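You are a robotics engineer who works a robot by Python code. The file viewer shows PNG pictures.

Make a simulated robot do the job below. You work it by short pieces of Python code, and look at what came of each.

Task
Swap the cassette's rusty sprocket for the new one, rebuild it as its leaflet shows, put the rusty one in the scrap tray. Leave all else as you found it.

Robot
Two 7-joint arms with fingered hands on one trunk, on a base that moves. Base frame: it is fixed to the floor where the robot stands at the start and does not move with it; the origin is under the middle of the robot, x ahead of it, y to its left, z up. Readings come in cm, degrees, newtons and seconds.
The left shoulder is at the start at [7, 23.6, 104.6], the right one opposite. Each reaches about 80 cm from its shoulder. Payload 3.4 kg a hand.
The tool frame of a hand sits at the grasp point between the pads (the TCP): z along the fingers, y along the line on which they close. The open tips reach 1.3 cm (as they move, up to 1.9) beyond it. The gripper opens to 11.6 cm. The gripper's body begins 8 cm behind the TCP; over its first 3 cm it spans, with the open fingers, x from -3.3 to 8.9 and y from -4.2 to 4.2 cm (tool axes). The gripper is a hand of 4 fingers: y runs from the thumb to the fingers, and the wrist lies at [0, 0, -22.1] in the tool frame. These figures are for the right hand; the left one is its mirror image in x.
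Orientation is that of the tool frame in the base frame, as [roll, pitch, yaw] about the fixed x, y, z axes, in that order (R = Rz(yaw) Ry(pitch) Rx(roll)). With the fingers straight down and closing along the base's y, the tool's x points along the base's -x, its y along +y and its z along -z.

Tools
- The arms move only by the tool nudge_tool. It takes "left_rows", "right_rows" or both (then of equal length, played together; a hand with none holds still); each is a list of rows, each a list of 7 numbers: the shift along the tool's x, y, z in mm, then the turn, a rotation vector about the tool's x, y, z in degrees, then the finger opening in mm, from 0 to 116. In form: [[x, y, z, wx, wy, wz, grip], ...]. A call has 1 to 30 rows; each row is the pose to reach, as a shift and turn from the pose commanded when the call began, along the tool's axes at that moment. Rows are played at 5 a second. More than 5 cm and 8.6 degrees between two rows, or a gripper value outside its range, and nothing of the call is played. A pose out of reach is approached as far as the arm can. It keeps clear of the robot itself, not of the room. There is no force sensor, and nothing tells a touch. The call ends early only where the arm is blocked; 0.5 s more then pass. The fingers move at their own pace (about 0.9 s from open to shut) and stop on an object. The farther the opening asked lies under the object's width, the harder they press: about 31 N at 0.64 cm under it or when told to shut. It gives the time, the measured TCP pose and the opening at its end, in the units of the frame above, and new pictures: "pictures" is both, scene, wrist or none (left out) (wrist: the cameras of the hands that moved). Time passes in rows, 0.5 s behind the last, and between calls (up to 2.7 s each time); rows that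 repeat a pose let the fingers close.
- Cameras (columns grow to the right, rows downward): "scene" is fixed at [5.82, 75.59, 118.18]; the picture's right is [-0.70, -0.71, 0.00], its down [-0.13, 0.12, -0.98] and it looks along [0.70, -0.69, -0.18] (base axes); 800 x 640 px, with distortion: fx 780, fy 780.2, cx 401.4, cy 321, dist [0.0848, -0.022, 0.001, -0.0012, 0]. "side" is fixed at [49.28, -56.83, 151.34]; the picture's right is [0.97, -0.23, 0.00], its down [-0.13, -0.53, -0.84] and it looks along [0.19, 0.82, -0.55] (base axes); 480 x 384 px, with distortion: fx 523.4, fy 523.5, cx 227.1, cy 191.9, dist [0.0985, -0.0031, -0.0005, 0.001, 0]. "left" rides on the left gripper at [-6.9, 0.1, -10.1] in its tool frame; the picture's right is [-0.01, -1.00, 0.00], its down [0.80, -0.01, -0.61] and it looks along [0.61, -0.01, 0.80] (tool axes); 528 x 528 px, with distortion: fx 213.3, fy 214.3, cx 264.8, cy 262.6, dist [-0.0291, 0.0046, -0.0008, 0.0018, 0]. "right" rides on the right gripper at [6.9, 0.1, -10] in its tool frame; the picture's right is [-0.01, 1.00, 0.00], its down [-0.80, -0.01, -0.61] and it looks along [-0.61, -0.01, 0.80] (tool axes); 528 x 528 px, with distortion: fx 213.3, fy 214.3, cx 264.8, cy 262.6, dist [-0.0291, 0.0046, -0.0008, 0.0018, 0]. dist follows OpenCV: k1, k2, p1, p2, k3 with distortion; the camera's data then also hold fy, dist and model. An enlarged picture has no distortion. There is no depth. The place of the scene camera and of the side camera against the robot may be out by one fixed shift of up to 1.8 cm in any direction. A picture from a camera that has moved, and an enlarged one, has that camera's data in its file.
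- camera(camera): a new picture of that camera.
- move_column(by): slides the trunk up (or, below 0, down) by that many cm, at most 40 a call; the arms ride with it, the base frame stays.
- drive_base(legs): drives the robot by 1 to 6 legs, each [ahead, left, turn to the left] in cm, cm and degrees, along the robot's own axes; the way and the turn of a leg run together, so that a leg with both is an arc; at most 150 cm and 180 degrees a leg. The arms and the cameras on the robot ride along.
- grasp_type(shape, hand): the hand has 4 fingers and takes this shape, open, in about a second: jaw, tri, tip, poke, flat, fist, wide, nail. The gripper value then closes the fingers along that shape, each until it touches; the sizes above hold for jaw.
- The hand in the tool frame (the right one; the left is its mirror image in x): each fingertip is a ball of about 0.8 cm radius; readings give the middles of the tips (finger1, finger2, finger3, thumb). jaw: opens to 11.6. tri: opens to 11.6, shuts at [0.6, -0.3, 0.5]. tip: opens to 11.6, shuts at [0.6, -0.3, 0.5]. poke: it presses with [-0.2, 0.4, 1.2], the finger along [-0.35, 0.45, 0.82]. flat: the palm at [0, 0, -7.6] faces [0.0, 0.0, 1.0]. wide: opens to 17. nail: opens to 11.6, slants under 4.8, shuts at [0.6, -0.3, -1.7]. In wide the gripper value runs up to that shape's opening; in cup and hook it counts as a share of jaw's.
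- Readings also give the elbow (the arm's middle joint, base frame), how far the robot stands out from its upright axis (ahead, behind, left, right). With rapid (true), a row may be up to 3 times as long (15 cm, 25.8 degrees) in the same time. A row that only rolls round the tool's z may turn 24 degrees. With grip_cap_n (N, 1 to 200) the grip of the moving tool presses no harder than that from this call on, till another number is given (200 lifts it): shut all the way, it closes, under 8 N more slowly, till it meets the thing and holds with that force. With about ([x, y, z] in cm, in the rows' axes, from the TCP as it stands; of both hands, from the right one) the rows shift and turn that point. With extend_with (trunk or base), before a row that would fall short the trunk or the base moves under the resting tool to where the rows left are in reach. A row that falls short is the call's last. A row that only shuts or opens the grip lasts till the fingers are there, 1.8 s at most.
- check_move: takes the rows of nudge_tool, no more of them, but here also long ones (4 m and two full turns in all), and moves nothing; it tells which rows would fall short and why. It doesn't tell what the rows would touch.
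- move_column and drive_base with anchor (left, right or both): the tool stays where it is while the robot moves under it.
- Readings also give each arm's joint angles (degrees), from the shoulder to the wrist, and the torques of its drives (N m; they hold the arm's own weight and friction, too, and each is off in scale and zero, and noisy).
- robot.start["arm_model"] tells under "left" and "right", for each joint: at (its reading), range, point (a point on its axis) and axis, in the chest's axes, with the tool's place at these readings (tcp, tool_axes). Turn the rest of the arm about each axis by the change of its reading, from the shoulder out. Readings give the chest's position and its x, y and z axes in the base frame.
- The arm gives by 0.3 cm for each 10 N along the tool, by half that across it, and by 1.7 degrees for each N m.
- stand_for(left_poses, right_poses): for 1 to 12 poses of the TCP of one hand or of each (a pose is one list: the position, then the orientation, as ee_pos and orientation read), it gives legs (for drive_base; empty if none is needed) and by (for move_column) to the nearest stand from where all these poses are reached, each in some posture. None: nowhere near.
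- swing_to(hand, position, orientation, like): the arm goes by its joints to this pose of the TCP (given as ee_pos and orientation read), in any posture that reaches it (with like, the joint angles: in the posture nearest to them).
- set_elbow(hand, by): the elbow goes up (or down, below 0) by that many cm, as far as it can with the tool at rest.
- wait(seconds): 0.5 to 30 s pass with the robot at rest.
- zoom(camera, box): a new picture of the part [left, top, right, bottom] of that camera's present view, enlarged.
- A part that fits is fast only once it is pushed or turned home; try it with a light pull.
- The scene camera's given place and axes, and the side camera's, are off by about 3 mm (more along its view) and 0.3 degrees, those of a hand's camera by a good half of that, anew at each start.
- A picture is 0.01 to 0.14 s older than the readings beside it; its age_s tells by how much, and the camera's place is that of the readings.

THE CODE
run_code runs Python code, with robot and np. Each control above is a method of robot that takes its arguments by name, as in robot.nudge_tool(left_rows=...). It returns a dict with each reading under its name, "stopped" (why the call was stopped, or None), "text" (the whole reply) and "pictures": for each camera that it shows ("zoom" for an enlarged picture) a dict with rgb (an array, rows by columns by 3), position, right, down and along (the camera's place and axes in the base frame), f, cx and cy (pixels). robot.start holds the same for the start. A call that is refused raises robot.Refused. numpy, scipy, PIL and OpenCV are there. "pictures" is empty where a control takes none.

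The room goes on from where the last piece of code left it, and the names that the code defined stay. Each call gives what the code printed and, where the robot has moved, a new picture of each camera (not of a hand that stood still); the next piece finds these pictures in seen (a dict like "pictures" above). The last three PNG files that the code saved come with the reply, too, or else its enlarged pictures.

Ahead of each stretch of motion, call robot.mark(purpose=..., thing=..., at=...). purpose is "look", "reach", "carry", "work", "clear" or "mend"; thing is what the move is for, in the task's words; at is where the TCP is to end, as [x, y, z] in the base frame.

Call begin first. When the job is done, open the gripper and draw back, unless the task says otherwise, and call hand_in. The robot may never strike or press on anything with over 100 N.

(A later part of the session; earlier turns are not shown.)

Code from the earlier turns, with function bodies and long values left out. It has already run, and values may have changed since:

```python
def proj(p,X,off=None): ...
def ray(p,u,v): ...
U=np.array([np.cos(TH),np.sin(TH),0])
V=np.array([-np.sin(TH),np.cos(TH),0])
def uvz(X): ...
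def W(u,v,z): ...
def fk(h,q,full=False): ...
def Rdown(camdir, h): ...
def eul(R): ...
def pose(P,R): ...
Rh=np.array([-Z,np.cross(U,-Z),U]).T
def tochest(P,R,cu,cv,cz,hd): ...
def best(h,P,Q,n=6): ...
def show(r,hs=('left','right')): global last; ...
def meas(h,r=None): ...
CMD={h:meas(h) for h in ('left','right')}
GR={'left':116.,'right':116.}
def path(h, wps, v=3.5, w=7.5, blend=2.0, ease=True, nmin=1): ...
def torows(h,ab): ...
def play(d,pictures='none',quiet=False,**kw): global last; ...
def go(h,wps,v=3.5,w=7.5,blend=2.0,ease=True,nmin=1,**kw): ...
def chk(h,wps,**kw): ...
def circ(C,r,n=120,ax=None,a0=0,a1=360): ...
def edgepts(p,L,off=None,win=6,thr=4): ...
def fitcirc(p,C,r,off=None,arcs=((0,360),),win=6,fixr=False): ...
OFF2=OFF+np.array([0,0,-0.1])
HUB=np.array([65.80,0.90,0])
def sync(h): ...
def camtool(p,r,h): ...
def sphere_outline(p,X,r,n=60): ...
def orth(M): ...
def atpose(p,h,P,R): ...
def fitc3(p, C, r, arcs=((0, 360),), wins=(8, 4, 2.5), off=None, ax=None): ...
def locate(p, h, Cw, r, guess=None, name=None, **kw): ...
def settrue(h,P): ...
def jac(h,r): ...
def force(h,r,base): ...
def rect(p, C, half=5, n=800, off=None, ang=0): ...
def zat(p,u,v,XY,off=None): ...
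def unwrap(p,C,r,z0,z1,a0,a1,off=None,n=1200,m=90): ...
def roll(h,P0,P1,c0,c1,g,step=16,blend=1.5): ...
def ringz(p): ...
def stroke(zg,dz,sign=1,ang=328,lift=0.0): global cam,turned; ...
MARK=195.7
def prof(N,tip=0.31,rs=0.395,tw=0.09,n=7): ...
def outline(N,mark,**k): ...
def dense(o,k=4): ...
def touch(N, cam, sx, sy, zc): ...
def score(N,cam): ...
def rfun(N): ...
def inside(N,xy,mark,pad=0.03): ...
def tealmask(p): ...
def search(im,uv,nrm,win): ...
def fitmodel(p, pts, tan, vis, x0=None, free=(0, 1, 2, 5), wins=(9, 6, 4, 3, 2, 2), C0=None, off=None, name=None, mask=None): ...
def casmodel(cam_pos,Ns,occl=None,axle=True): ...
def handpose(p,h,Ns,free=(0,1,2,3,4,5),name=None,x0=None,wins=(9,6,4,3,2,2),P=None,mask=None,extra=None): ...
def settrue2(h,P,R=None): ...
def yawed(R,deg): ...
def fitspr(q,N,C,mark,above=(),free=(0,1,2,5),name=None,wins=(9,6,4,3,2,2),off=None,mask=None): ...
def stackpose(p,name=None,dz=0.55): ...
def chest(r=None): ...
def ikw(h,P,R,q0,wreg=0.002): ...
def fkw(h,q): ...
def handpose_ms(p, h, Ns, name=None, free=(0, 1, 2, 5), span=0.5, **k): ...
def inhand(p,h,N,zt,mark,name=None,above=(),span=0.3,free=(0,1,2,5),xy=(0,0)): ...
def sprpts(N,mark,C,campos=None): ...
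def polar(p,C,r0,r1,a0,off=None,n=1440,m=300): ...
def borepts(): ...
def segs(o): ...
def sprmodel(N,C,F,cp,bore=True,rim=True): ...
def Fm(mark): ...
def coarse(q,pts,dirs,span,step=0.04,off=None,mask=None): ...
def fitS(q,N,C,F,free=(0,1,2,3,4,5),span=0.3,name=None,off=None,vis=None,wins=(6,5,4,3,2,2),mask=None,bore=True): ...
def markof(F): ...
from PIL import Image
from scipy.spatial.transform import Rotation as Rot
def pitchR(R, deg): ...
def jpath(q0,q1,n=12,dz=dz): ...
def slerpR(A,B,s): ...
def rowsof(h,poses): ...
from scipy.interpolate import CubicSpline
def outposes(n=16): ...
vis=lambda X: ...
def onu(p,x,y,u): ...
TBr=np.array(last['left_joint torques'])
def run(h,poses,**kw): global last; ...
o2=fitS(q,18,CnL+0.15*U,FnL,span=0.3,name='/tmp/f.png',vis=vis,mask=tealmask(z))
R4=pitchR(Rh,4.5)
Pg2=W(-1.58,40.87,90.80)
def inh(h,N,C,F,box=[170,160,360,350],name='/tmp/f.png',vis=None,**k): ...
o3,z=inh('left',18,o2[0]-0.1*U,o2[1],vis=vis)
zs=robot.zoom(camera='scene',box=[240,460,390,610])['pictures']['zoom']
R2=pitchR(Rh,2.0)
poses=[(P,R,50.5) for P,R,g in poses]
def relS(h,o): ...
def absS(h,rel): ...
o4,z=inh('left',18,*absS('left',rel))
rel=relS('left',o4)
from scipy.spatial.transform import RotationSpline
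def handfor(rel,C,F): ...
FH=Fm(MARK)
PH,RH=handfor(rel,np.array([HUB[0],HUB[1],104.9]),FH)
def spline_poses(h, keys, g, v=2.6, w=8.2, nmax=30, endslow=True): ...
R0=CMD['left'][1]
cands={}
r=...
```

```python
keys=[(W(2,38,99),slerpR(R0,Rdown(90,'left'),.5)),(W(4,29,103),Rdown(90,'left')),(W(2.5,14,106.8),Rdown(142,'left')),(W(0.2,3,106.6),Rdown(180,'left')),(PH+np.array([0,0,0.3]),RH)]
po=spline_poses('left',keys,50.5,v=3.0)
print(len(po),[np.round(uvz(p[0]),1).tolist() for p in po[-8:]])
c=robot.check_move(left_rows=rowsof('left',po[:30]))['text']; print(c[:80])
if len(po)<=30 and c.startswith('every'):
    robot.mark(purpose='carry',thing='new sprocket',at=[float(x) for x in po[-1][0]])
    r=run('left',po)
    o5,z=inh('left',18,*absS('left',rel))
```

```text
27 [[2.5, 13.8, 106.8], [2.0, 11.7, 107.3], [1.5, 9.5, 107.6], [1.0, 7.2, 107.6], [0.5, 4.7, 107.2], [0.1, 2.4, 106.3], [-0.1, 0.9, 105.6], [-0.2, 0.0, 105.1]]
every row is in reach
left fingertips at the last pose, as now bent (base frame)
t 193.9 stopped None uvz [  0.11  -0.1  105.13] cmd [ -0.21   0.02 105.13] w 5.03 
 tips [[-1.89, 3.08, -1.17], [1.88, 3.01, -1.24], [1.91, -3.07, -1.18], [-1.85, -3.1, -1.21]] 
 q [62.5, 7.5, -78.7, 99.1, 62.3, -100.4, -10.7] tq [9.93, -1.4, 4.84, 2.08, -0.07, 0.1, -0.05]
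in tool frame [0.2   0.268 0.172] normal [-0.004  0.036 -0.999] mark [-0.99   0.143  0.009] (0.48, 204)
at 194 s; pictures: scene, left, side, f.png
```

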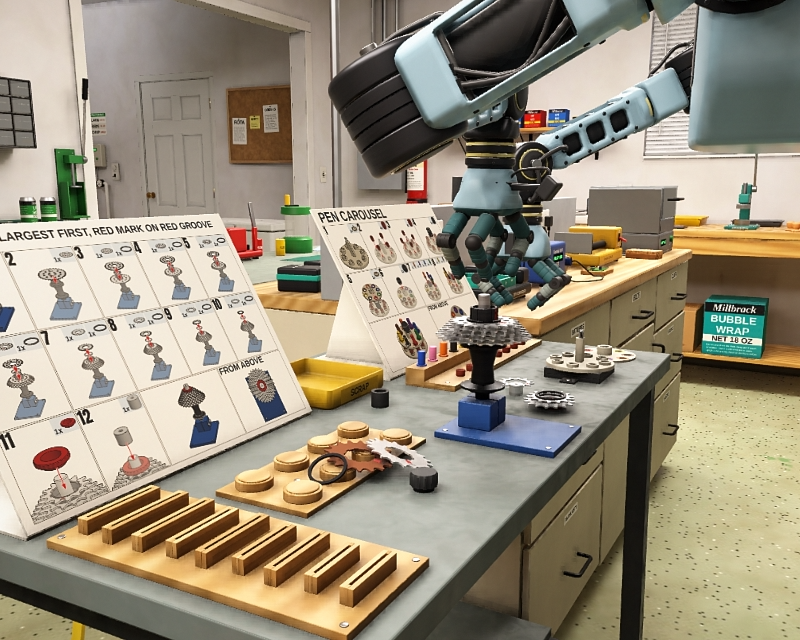

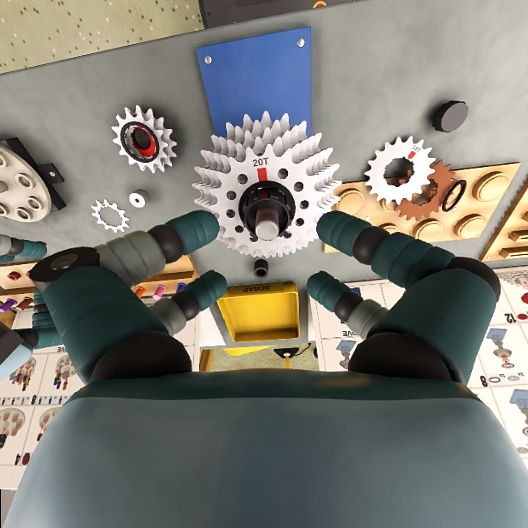

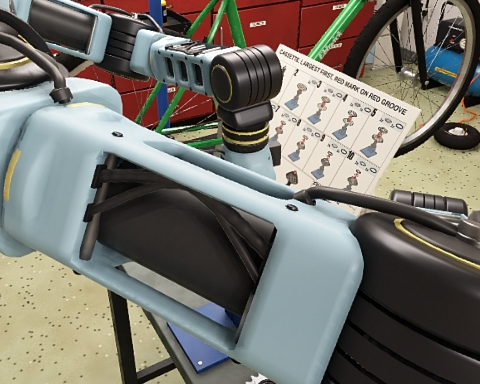

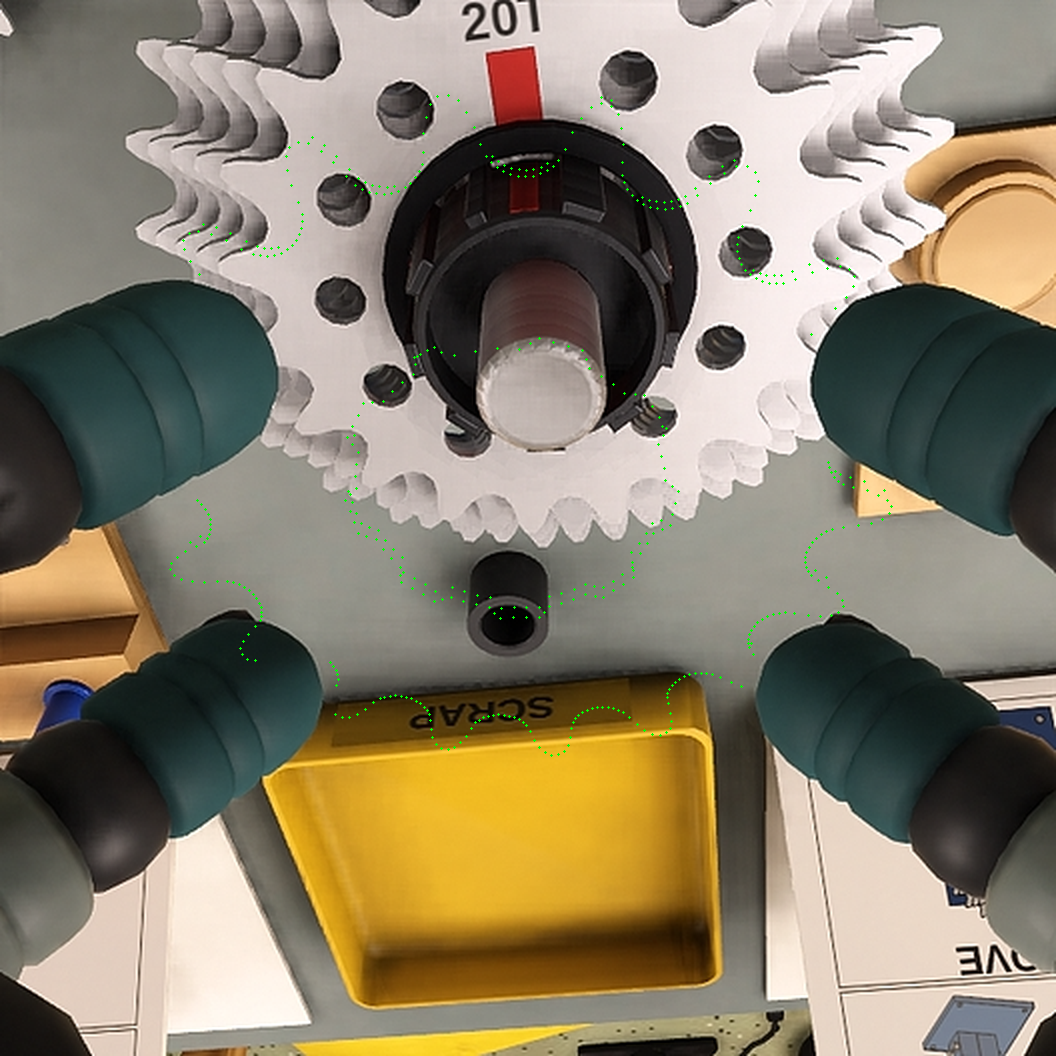

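```python
zs=robot.zoom(camera='scene',box=[290,410,450,538])['pictures']['zoom']; Image.fromarray(zs['rgb']).save('/tmp/zs.png')
zl=robot.zoom(camera='left',box=[355,90,505,240])['pictures']['zoom']; Image.fromarray(zl['rgb']).resize((1056,1056),Image.LANCZOS).save('/tmp/zl.png')
pr=robot.camera(camera='right')['pictures']['right']; Image.fromarray(pr['rgb']).save('/tmp/r.png')
```

```text
at 194 s; pictures: zs.png, zl.png, r.png
```

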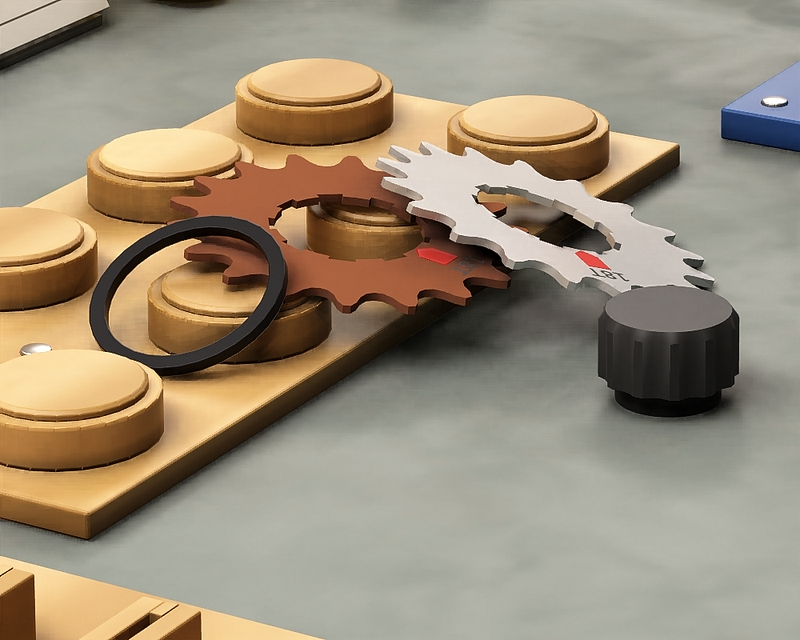

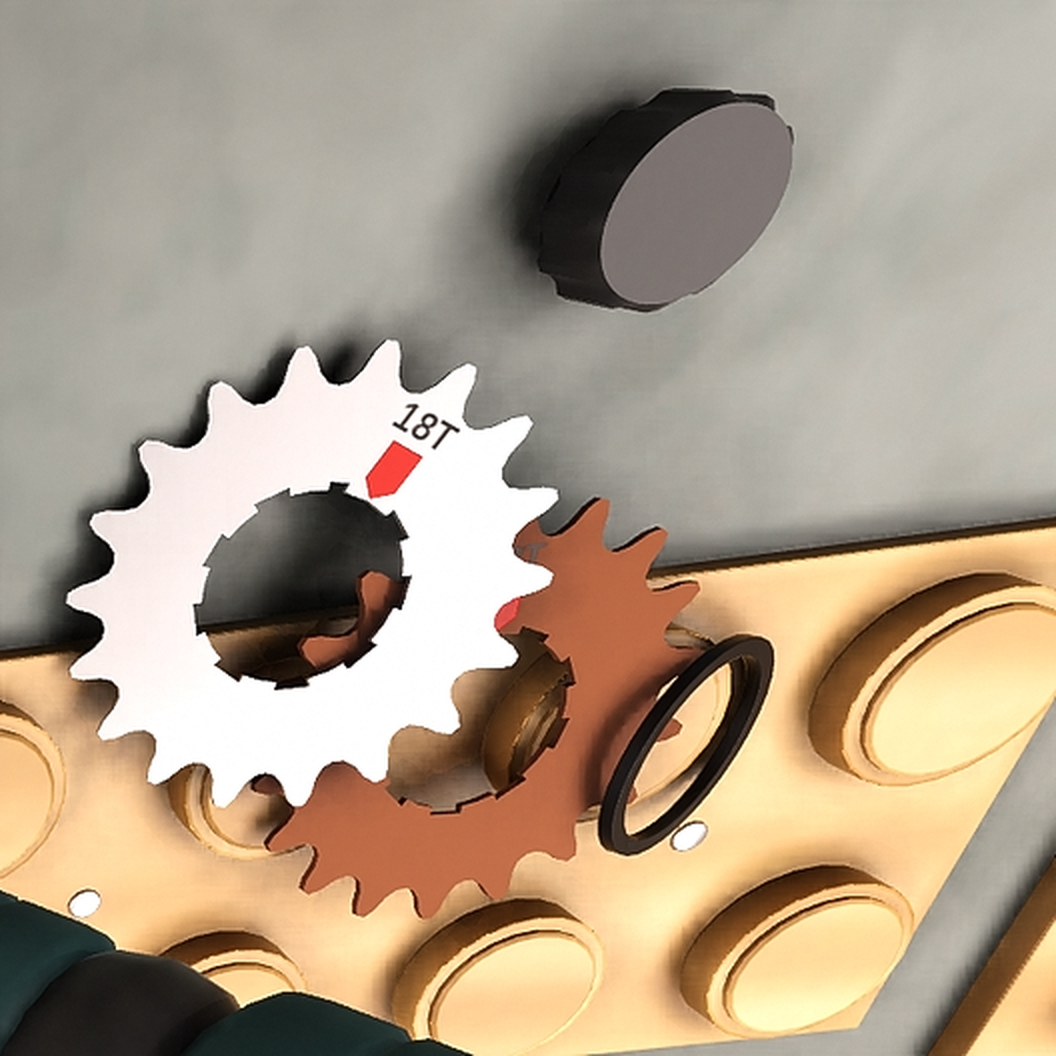

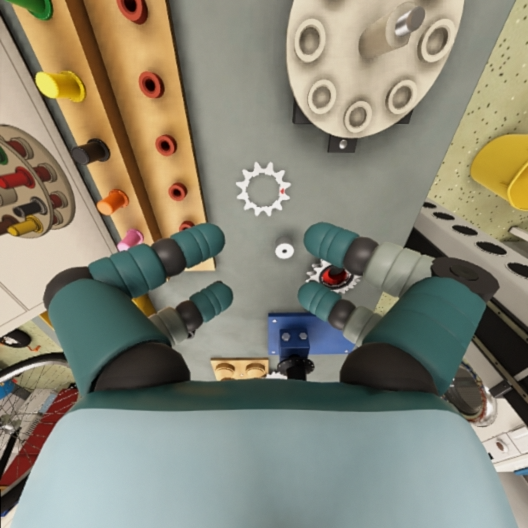

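```python
zh=robot.zoom(camera='left',box=[165,90,365,290])['pictures']['zoom']
hp=handpose_ms(zh,'left',[20,22,24,26,28],name='/tmp/f0.png')
print(hp)
```

```text
true [ 65.757   0.837 105.068] d [ 0.166 -0.023 -0.063] rot [-0.     0.    -0.414] res 0.48 1541
(array([ 65.757,   0.837, 105.068]), array([[ 0.991,  0.134,  0.022],
       [ 0.134, -0.991,  0.001],
       [ 0.022,  0.002, -1.   ]]))
at 194 s; pictures: f0.png
```

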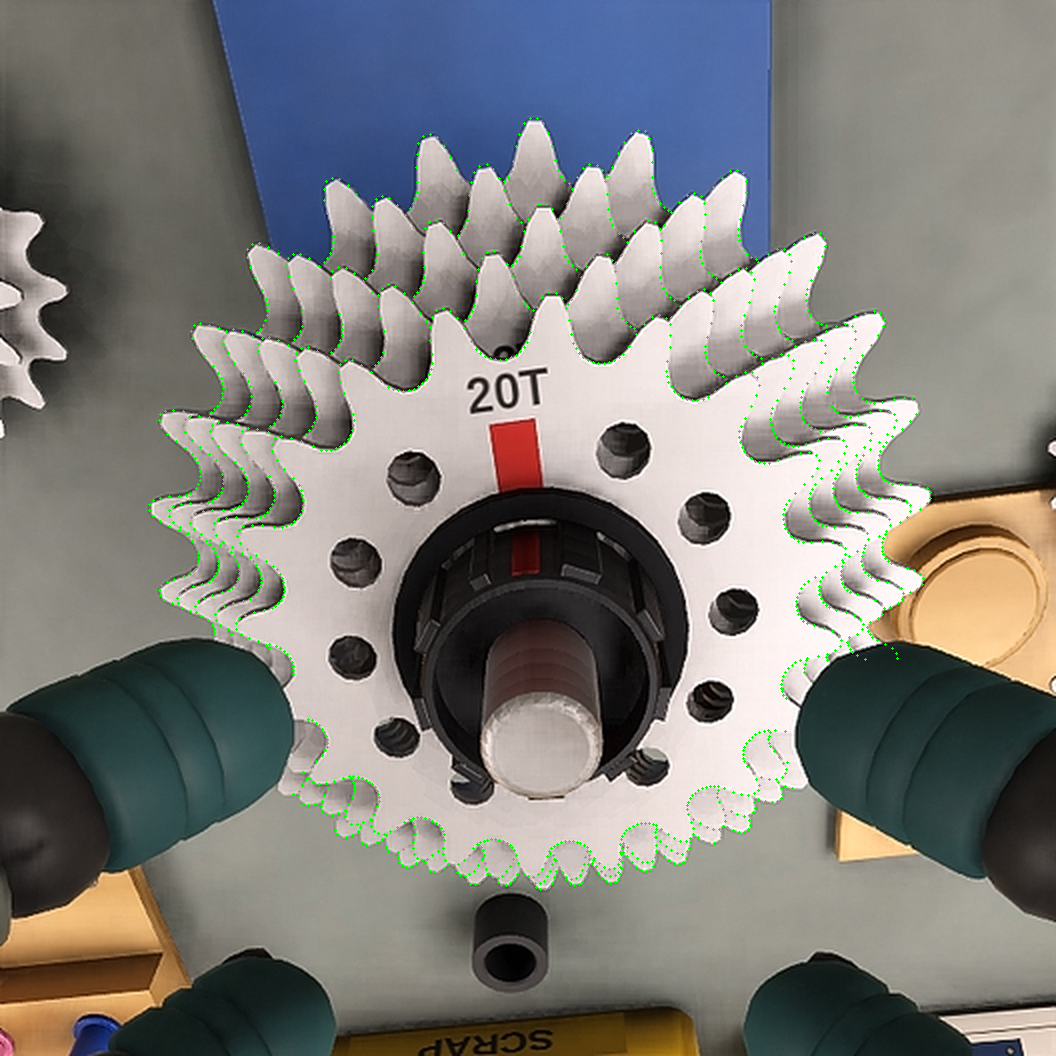

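```python
ql=atpose(zl,'left',*hp)
def shift(p,off):
    q=dict(p); q['position']=np.array(p['position'])+off; return q
print(OFF2)
# sign check of scene offset
print(proj(zs,np.array([W(-2.4,20.3,87.9)]),off=OFF2), proj(shift(zs,OFF2),np.array([W(-2.4,20.3,87.9)])),proj(shift(zs,-OFF2),np.array([W(-2.4,20.3,87.9)])))
def tri2(obs):
    A=np.zeros((3,3));b=np.zeros(3)
    for p,x,y in obs:
        d=ray(p,x,y); 
        if isinstance(d,tuple): d=d[1]
        d=d/np.linalg.norm(d); o=np.array(p['position']); M=np.eye(3)-np.outer(d,d); A+=M; b+=M@o
    return np.linalg.solve(A,b)
for sg in (1,-1):
    qs=shift(zs,sg*OFF2)
    print(sg,'new centre',uvz(tri2([(ql,302/2,586/2),(qs,547,219)])),'mark',uvz(tri2([(ql,394/2,470/2),(qs,592,259)])),'spacer',uvz(tri2([(ql,686/2,745/2),(qs,188,295)])),'rust',uvz(tri2([(ql,462/2,715/2),(qs,345,228)])),'knob',uvz(tri2([(ql,697/2,202/2),(qs,668,309)])))
```

```text
[-0.093 -0.684 -1.143]
[[663.271 305.808]] [[663.271 305.808]] [[714.781 395.934]]
1 new centre [ 2.74 16.17 87.57] mark [ 0.97 17.35 87.36] spacer [ 6.68 24.24 87.74] rust [ 5.59 19.72 87.89] knob [-2.56 20.5  87.94]
-1 new centre [ 3.21 15.93 88.91] mark [ 1.47 17.04 88.71] spacer [ 7.23 24.09 88.86] rust [ 6.09 19.54 89.11] knob [-1.97 20.01 89.27]
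at 194 s; pictures: none, as the robot has not moved
```

```python
qs=shift(zs,OFF2)
def frame(n,mdir):
    n=n/np.linalg.norm(n); m=mdir-n*(mdir@n); m/=np.linalg.norm(m); return np.c_[m,np.cross(n,m),n]
Cnew=W(2.74,16.17,87.57); md=W(0.97,17.35,87.36)-Cnew
Z=np.array([0,0,1.])
best=None
for tilt in (14,19,24):
  for az in (200,225,250):
    d=np.cos(np.radians(az))*U+np.sin(np.radians(az))*V
    n=np.cos(np.radians(tilt))*Z+np.sin(np.radians(tilt))*d
    o=fitS(ql,18,Cnew,frame(n,md),span=0.15)
    sc=o[3]/o[2]
    if best is None or sc>best[0]: best=(sc,o)
o=fitS(ql,18,best[1][0],best[1][1],span=0.1,name='/tmp/f1.png')
def desc(o):
    n=o[1][:,2]; m=o[1][:,0]
    print('C',np.round(uvz(o[0]),2),'tilt %.1f'%np.degrees(np.arccos(n[2])),'down az(uv) %.0f'%(np.degrees(np.arctan2(n@V,n@U))%360),'mark az(base) %.1f'%(np.degrees(np.arctan2(m[1],m[0]))%360),o[2:])
desc(o); oNew=o
o=fitS(qs,18,o[0],o[1],span=0.1,name='/tmp/f2.png'); desc(o); oNewS=o
Cr=W(5.59,19.72,87.89)
o=fitS(qs,18,Cr,Fm(200),span=0.2,name='/tmp/f3.png'); desc(o); oRust=o
```

```text
C [ 2.8  16.15 87.57] tilt 20.5 down az(uv) 218 mark az(base) 161.6 (0.25, 614)
C [ 2.67 16.28 87.61] tilt 20.4 down az(uv) 218 mark az(base) 162.4 (0.25, 710)
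C [ 6.06 19.02 87.4 ] tilt 0.2 down az(uv) 62 mark az(base) 198.0 (0.53, 348)
at 194 s; pictures: f1.png, f2.png, f3.png
```

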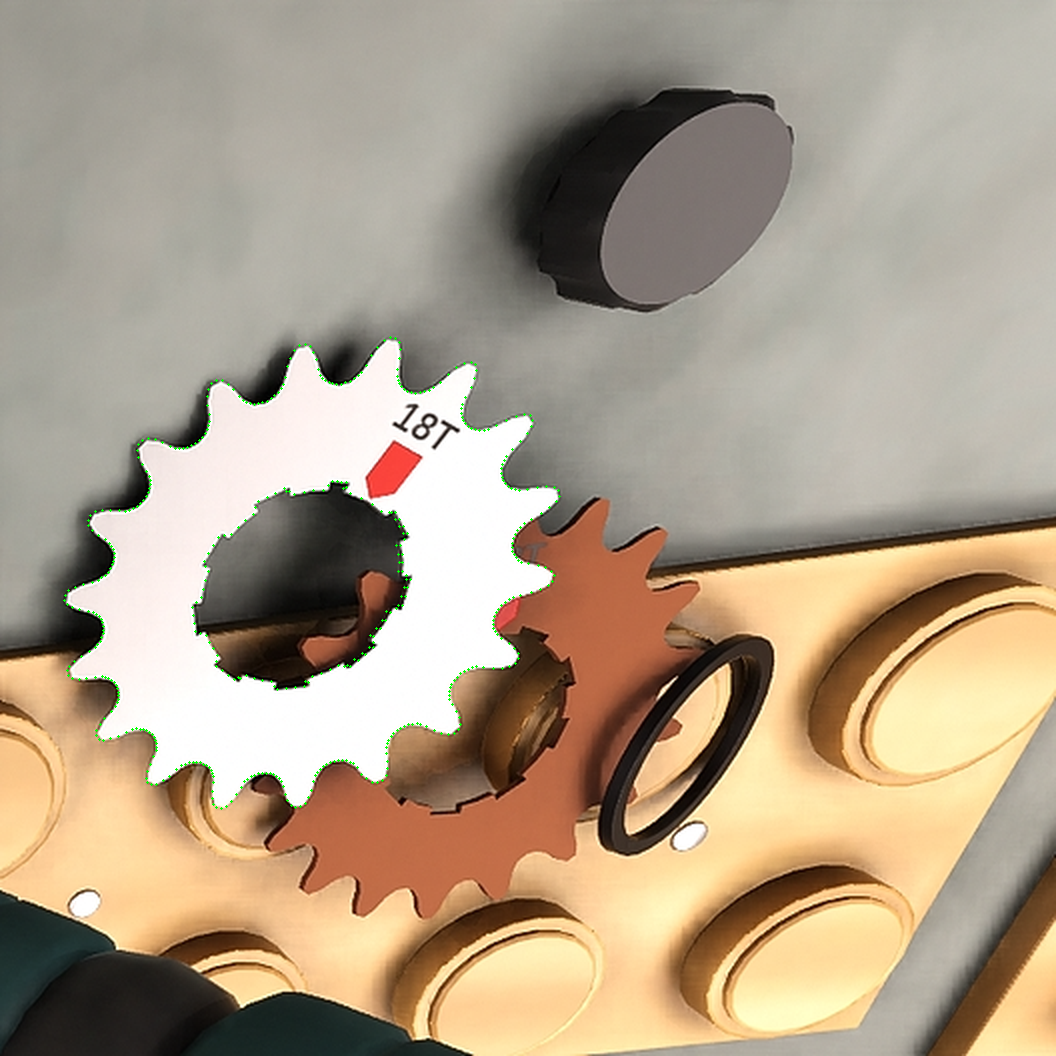

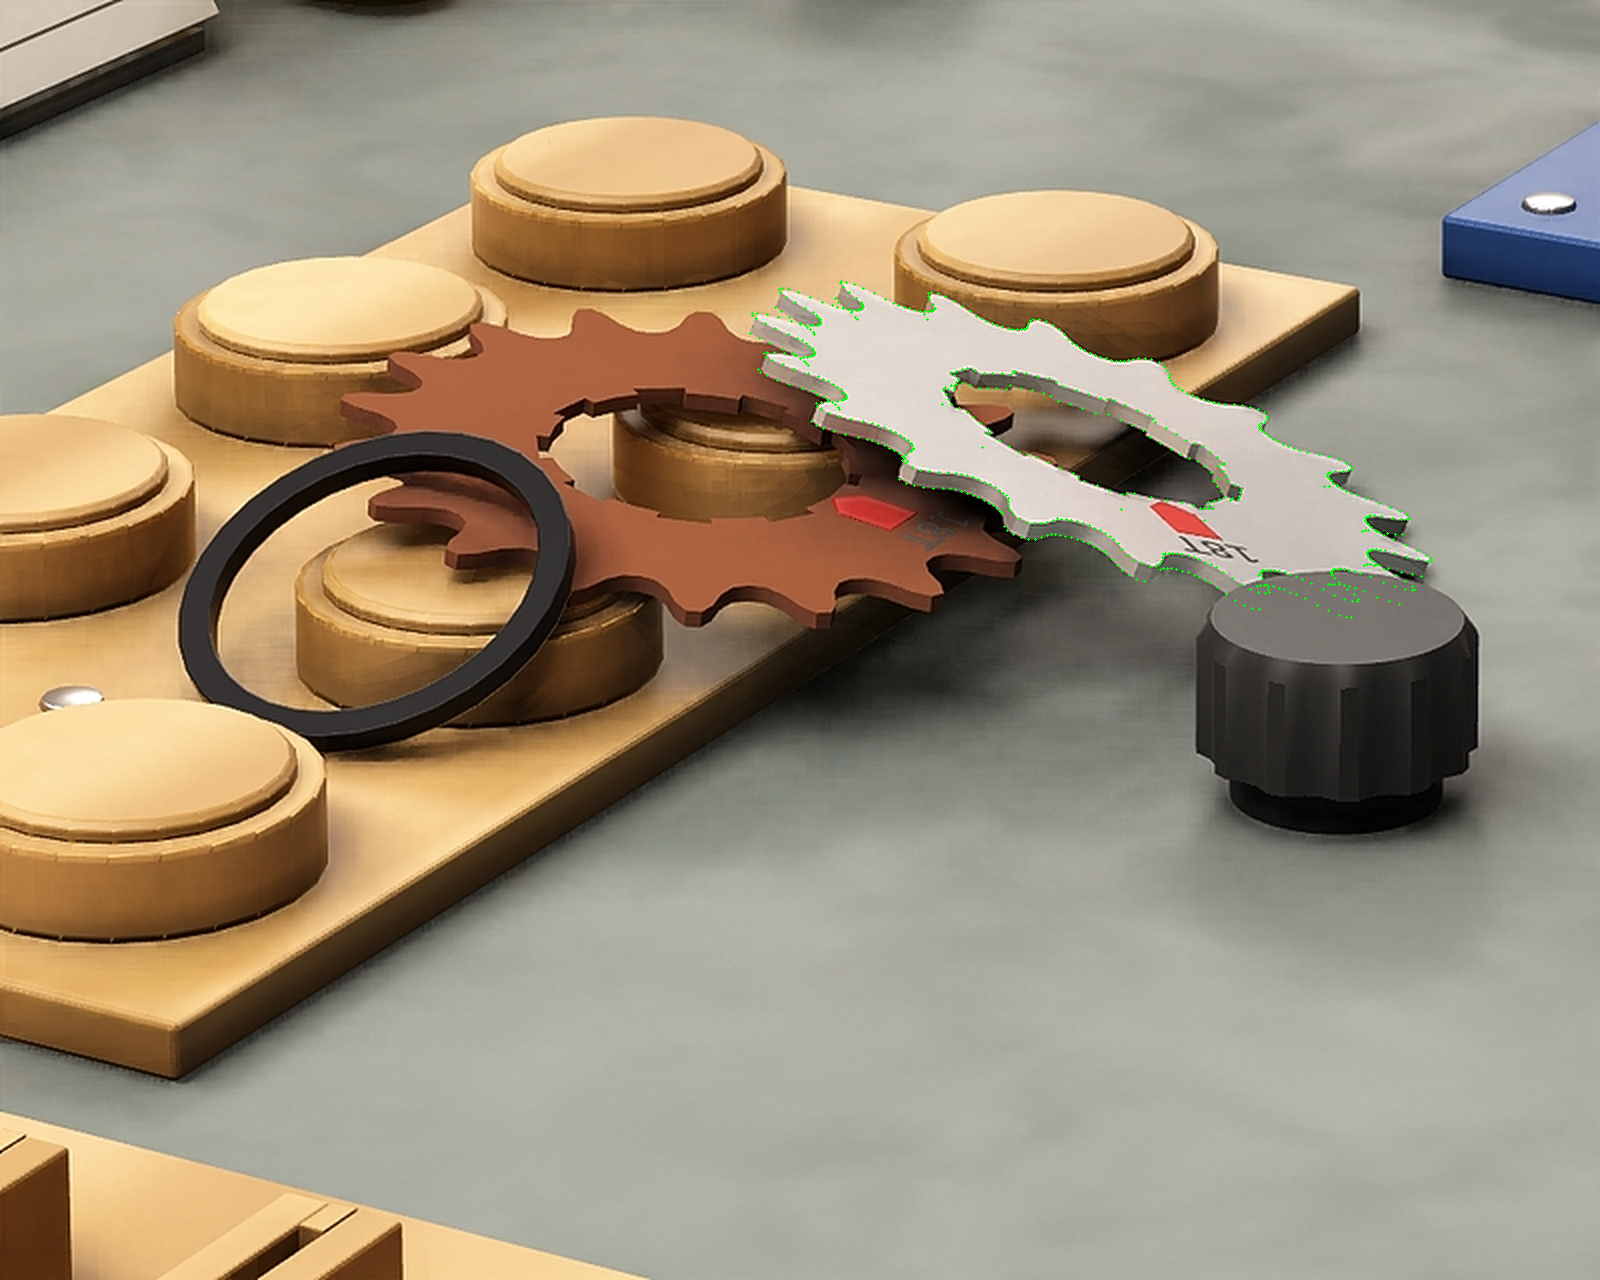

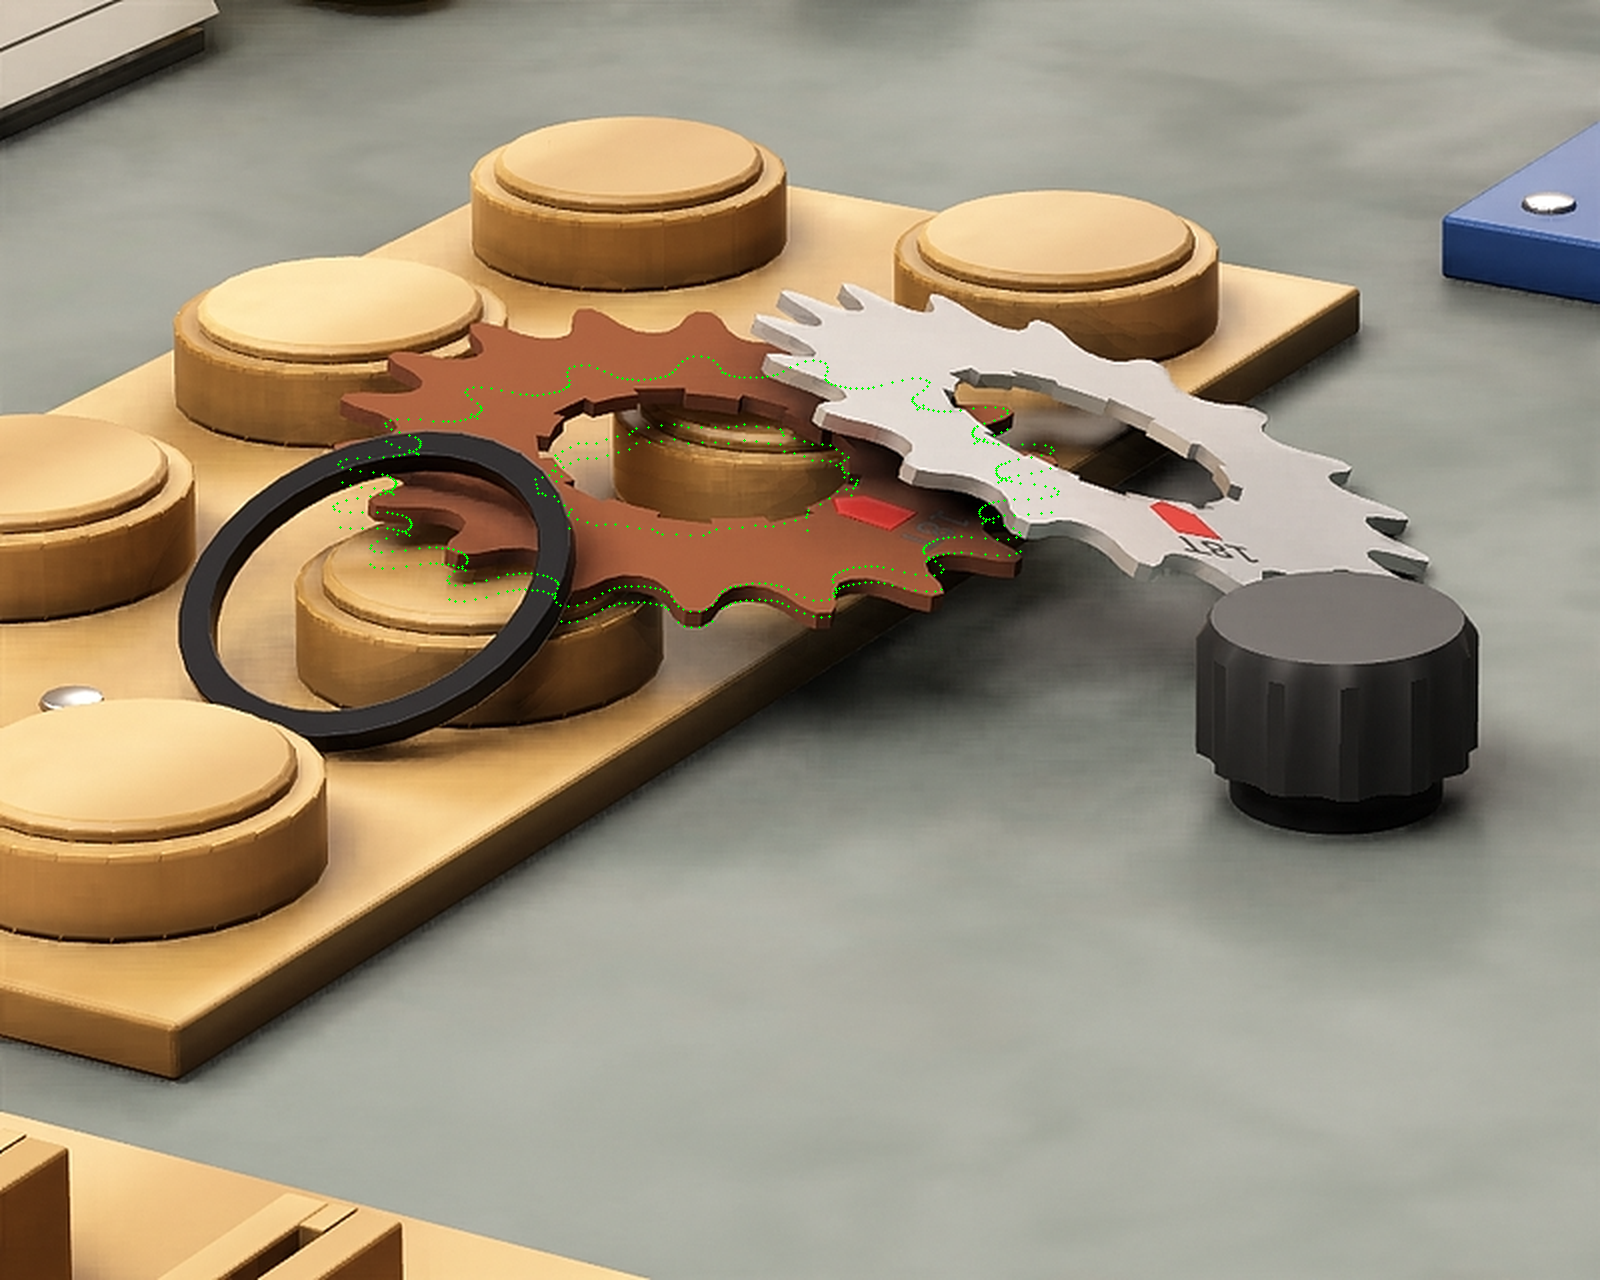

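```python
Cn2=(oNew[0]+oNewS[0])/2; Fn2=oNew[1]
def dirv(az): return np.cos(np.radians(az))*U+np.sin(np.radians(az))*V
nrm=Fn2[:,2]
up=dirv(40)-nrm*(dirv(40)@nrm); up/=np.linalg.norm(up)
chord=Cn2-0.09*nrm+1.1*up
Rp=Rdown(40+180+15.5,'left')
print('camera side (tool -x) az',np.degrees(np.arctan2(-Rp[:,0]@V,-Rp[:,0]@U))%360)
Pp=chord-Rp@np.array([1.9,0,0.5])
print(uvz(chord),uvz(Pp))
robot.mark(purpose='mend',thing='new sprocket',at=[float(x) for x in Pp+3.2*Z])
r=robot.grasp_type(shape='jaw',hand='left'); last=r; GR['left']=116
keys=[(W(0.8,7,105.3),Rdown(205,'left')),(W(2,14.5,101),Rdown(228,'left')),(Pp+6*Z,Rp),(Pp+3.2*Z,Rp)]
po=spline_poses('left',keys,78,v=3.0)
print([np.round(uvz(p[0]),1).tolist() for p in po])
c=robot.check_move(left_rows=rowsof('left',po))['text']; print(c[:80])
if c.startswith('every'):
    r=run('left',po)
    z=robot.zoom(camera='left',box=[150,110,380,340])['pictures']['zoom']
    q=atpose(z,'left',*CMD['left'])
    oN=fitS(q,18,Cn2,Fn2,span=0.4,name='/tmp/f.png',mask=tealmask(z)); desc(oN)
```

```text
camera side (tool -x) az 220.0
[ 3.55 16.9  87.89] [ 2.09 15.68 88.39]
[[0.2, 2.9, 105.4], [0.6, 5.8, 105.4], [1.1, 8.7, 104.9], [1.5, 11.4, 103.8], [1.9, 13.7, 102.0], [2.1, 15.1, 99.5], [2.1, 15.6, 96.6], [2.1, 15.7, 94.2], [2.1, 15.7, 92.6], [2.1, 15.7, 91.6]]
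every row is in reach
left fingertips at the last pose, as now bent (base frame)
t 197.3 stopped None uvz [ 2.22 15.75 91.67] cmd [ 2.09 15.68 91.59] w 7.94 
 tips [[-1.92, 4.55, 0.52], [1.93, 4.72, 0.48], [1.93, -4.65, 0.54], [-1.88, -4.74, 0.49]] 
 q [43.1, 34.0, -74.7, 102.7, 50.2, -85.5, 15.7] tq [8.72, 0.79, 4.19, 2.96, -0.01, 0.12, 0.03]
C [ 2.61 16.13 87.48] tilt 20.3 down az(uv) 219 mark az(base) 162.0 (0.25, 575)
at 197 s; pictures: scene, left, side, f.png
```

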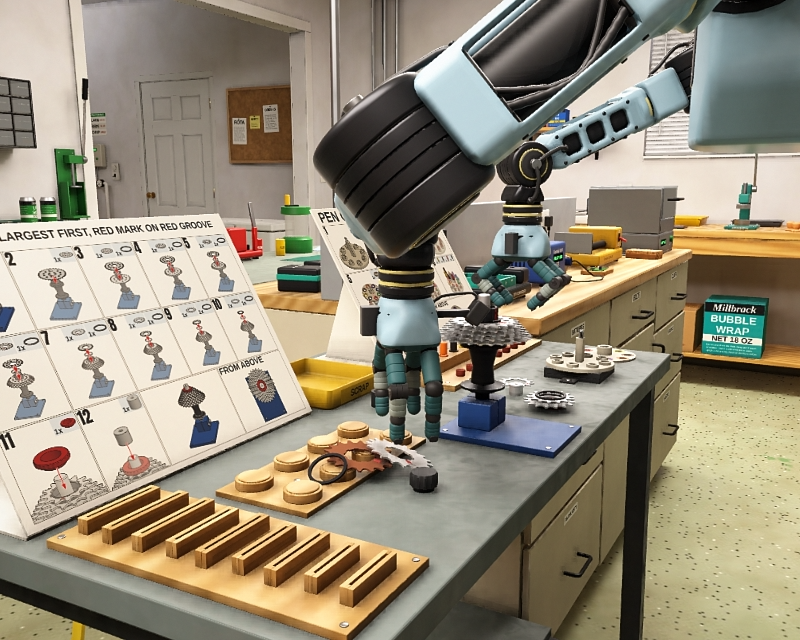

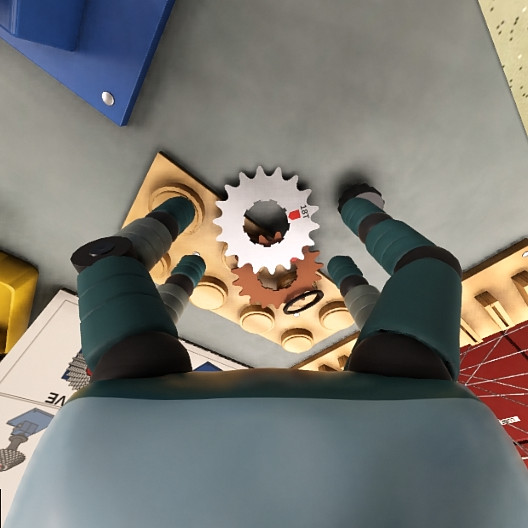

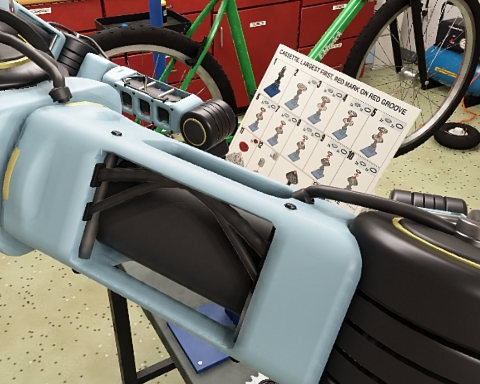

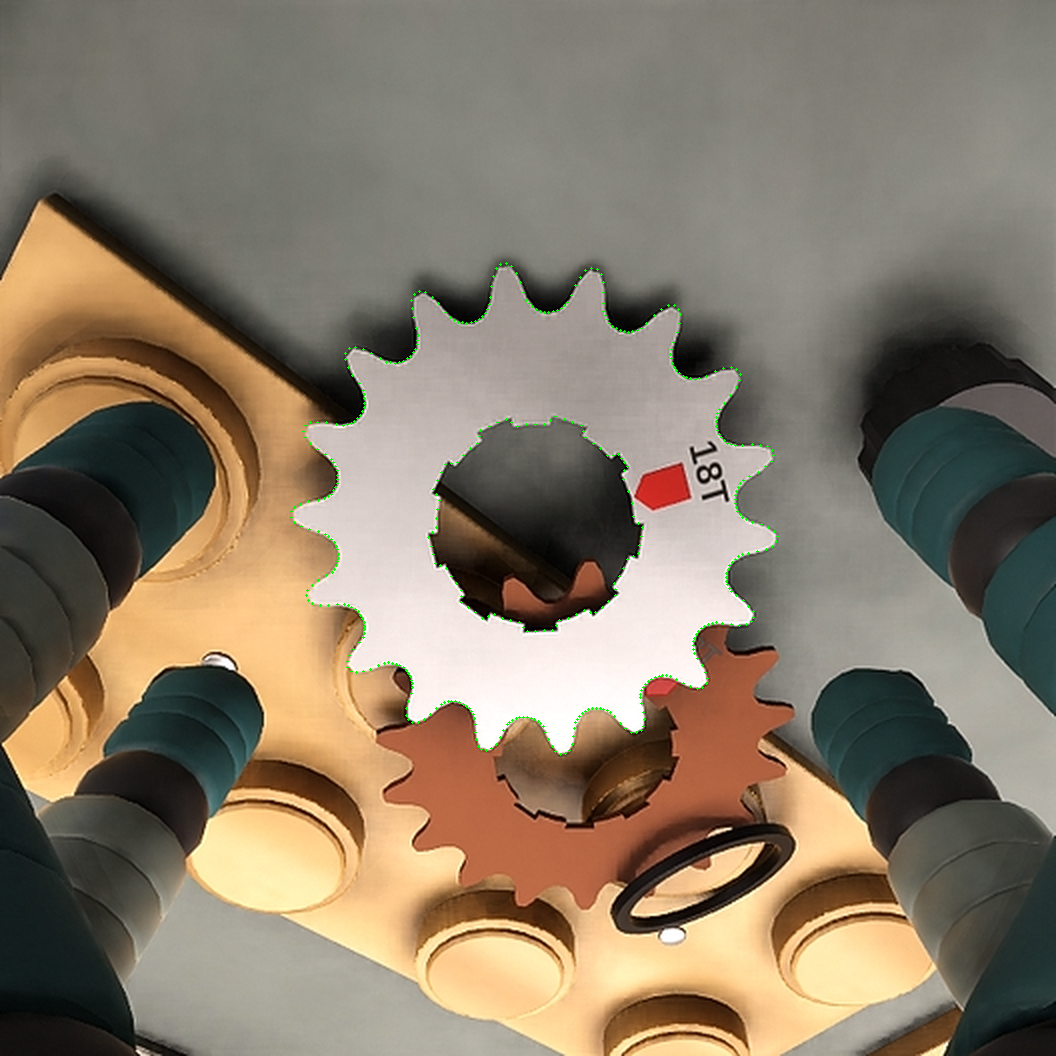

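```python
z2=robot.zoom(camera='left',box=[120,130,410,420])['pictures']['zoom']; q2=atpose(z2,'left',*CMD['left'])
from PIL import ImageDraw
def overlay(p,curves,name,scale=2):
    im=Image.fromarray(p['rgb']).resize((p['rgb'].shape[1]*scale,p['rgb'].shape[0]*scale),Image.LANCZOS); d=ImageDraw.Draw(im)
    for X,col in curves:
        for x,y in proj(p,np.array(X)): 
            x=(x+.5)*scale-.5;y=(y+.5)*scale-.5
            d.ellipse([x-1,y-1,x+1,y+1],fill=col)
    im.save(name)
def ring(C,r,n=60,F=None):
    a=np.linspace(0,2*np.pi,n,endpoint=False); F=np.eye(3) if F is None else F
    return C+r*(np.outer(np.cos(a),F[:,0])+np.outer(np.sin(a),F[:,1]))
o_=W(-0.13,-0.07,-0.1)-W(0,0,0)
cv=[]
for (u,v) in ((6.4,10.8),(12.4,16.8),(12.4,22.8),(6.4,28.8),(6.4,16.8)):
    cv+= [(ring(W(u,v,87.35)+o_,1.9),(0,255,0)),(ring(W(u,v,87.55)+o_,1.55),(0,0,255))]
cv+=[(ring(W(-2.5,20.4,87.9)+o_,1.44),(255,0,0))]
overlay(q2,cv,'/tmp/f.png')
```

```text
at 197 s; pictures: f.png
```

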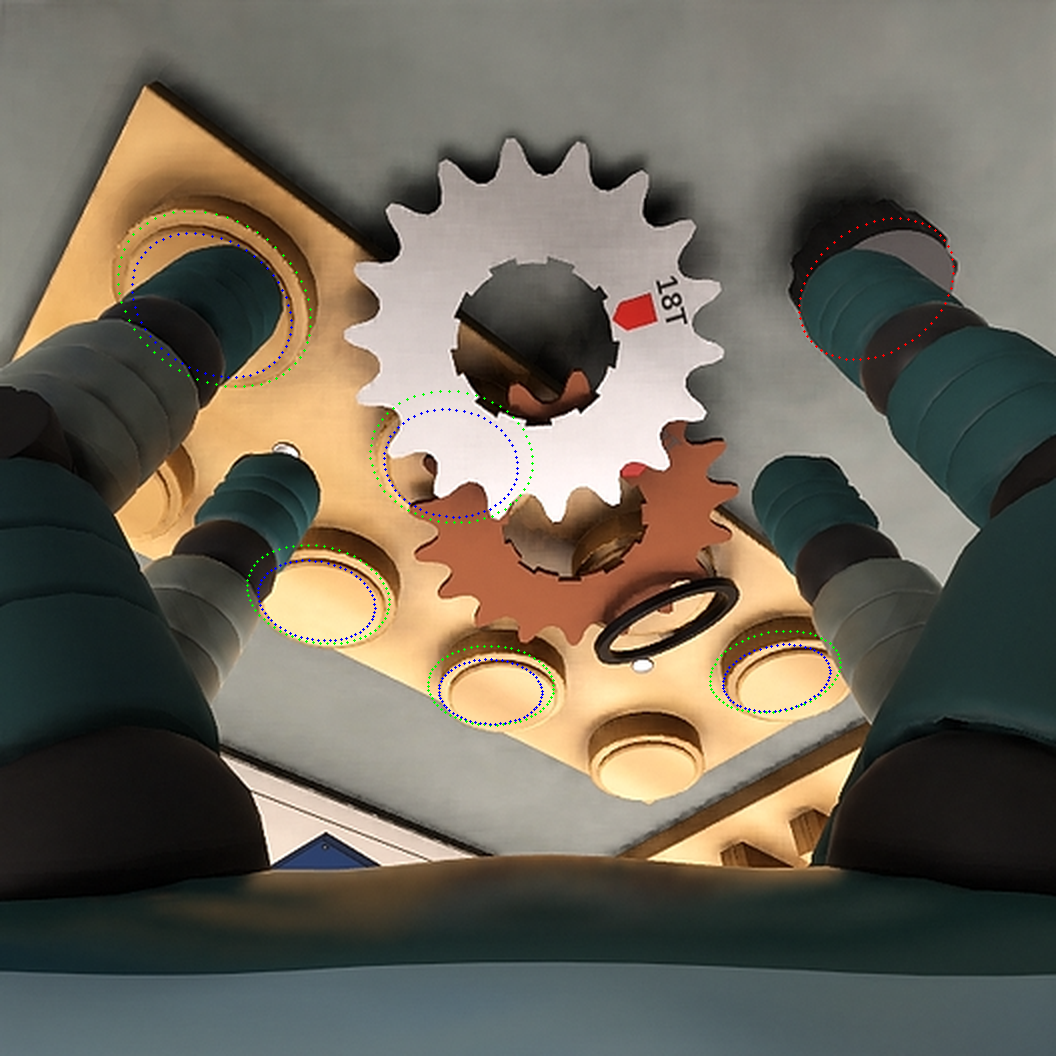

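```python
nrm=oN[1][:,2]
yd=dirv(131.5); yd=yd-Z*(yd@nrm)/nrm[2]; yd/=np.linalg.norm(yd)
if yd@Rp[:,1]<0: yd=-yd
zt=-Z-yd*(-Z@yd); zt/=np.linalg.norm(zt)
Rp2=np.c_[np.cross(yd,zt),yd,zt]
up=np.cross(nrm,yd); up*=np.sign(up[2])
chord=oN[0]-0.09*nrm+1.1*up
Pp=chord-Rp2@np.array([1.9,0,0.5])
print(uvz(chord),uvz(Pp))
TBp=np.array(last['left_joint torques'])
robot.mark(purpose='mend',thing='new sprocket',at=[float(x) for x in Pp])
po=[(Pp+d*Z,Rp2,75) for d in (2.5,1.7,1.0,0.45,0.1,0)]
r=run('left',po)
print(force('left',r,TBp))
o6,z=inh('left',18,oN[0],oN[1],box=[160,140,370,350],span=0.2)
print('mid-plane at pads, tool z:',[round(float((Rp2.T@(o6[0]-0.09*o6[1][:,2]-Pp))[2]-((1.9-(Rp2.T@(o6[0]-0.09*o6[1][:,2]-Pp))[0])*(Rp2.T@o6[1][:,2])[0]+y*(Rp2.T@o6[1][:,2])[1])/(Rp2.T@o6[1][:,2])[2]),2) for y in(-3.5,3.5)])
zs=robot.zoom(camera='scene',box=[330,410,460,514])['pictures']['zoom']; Image.fromarray(zs['rgb']).save('/tmp/zs.png')
```

```text
[ 3.4  16.84 87.78] [ 1.97 15.59 88.28]
t 198.8 stopped None uvz [ 2.05 15.74 88.35] cmd [ 1.97 15.59 88.28] w 7.59 
 tips [[-1.89, 4.52, 0.44], [1.94, 4.57, 0.54], [1.91, -4.58, 0.45], [-1.98, -4.52, 0.49]] 
 q [41.2, 33.0, -77.2, 98.5, 47.4, -80.1, 16.6] tq [8.54, 0.79, 4.04, 2.6, 0.0, 0.1, -0.03]
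[ 0.09  0.09 -0.85 -0.01  0.03 -0.06]
in tool frame [ 0.804 -0.021  0.747] normal [-0.355  0.059 -0.933] mark [-0.277 -0.96   0.045] (0.25, 570)
mid-plane at pads, tool z: [0.21, 0.65]
at 200 s; pictures: scene, left, side, f.png, zs.png
```

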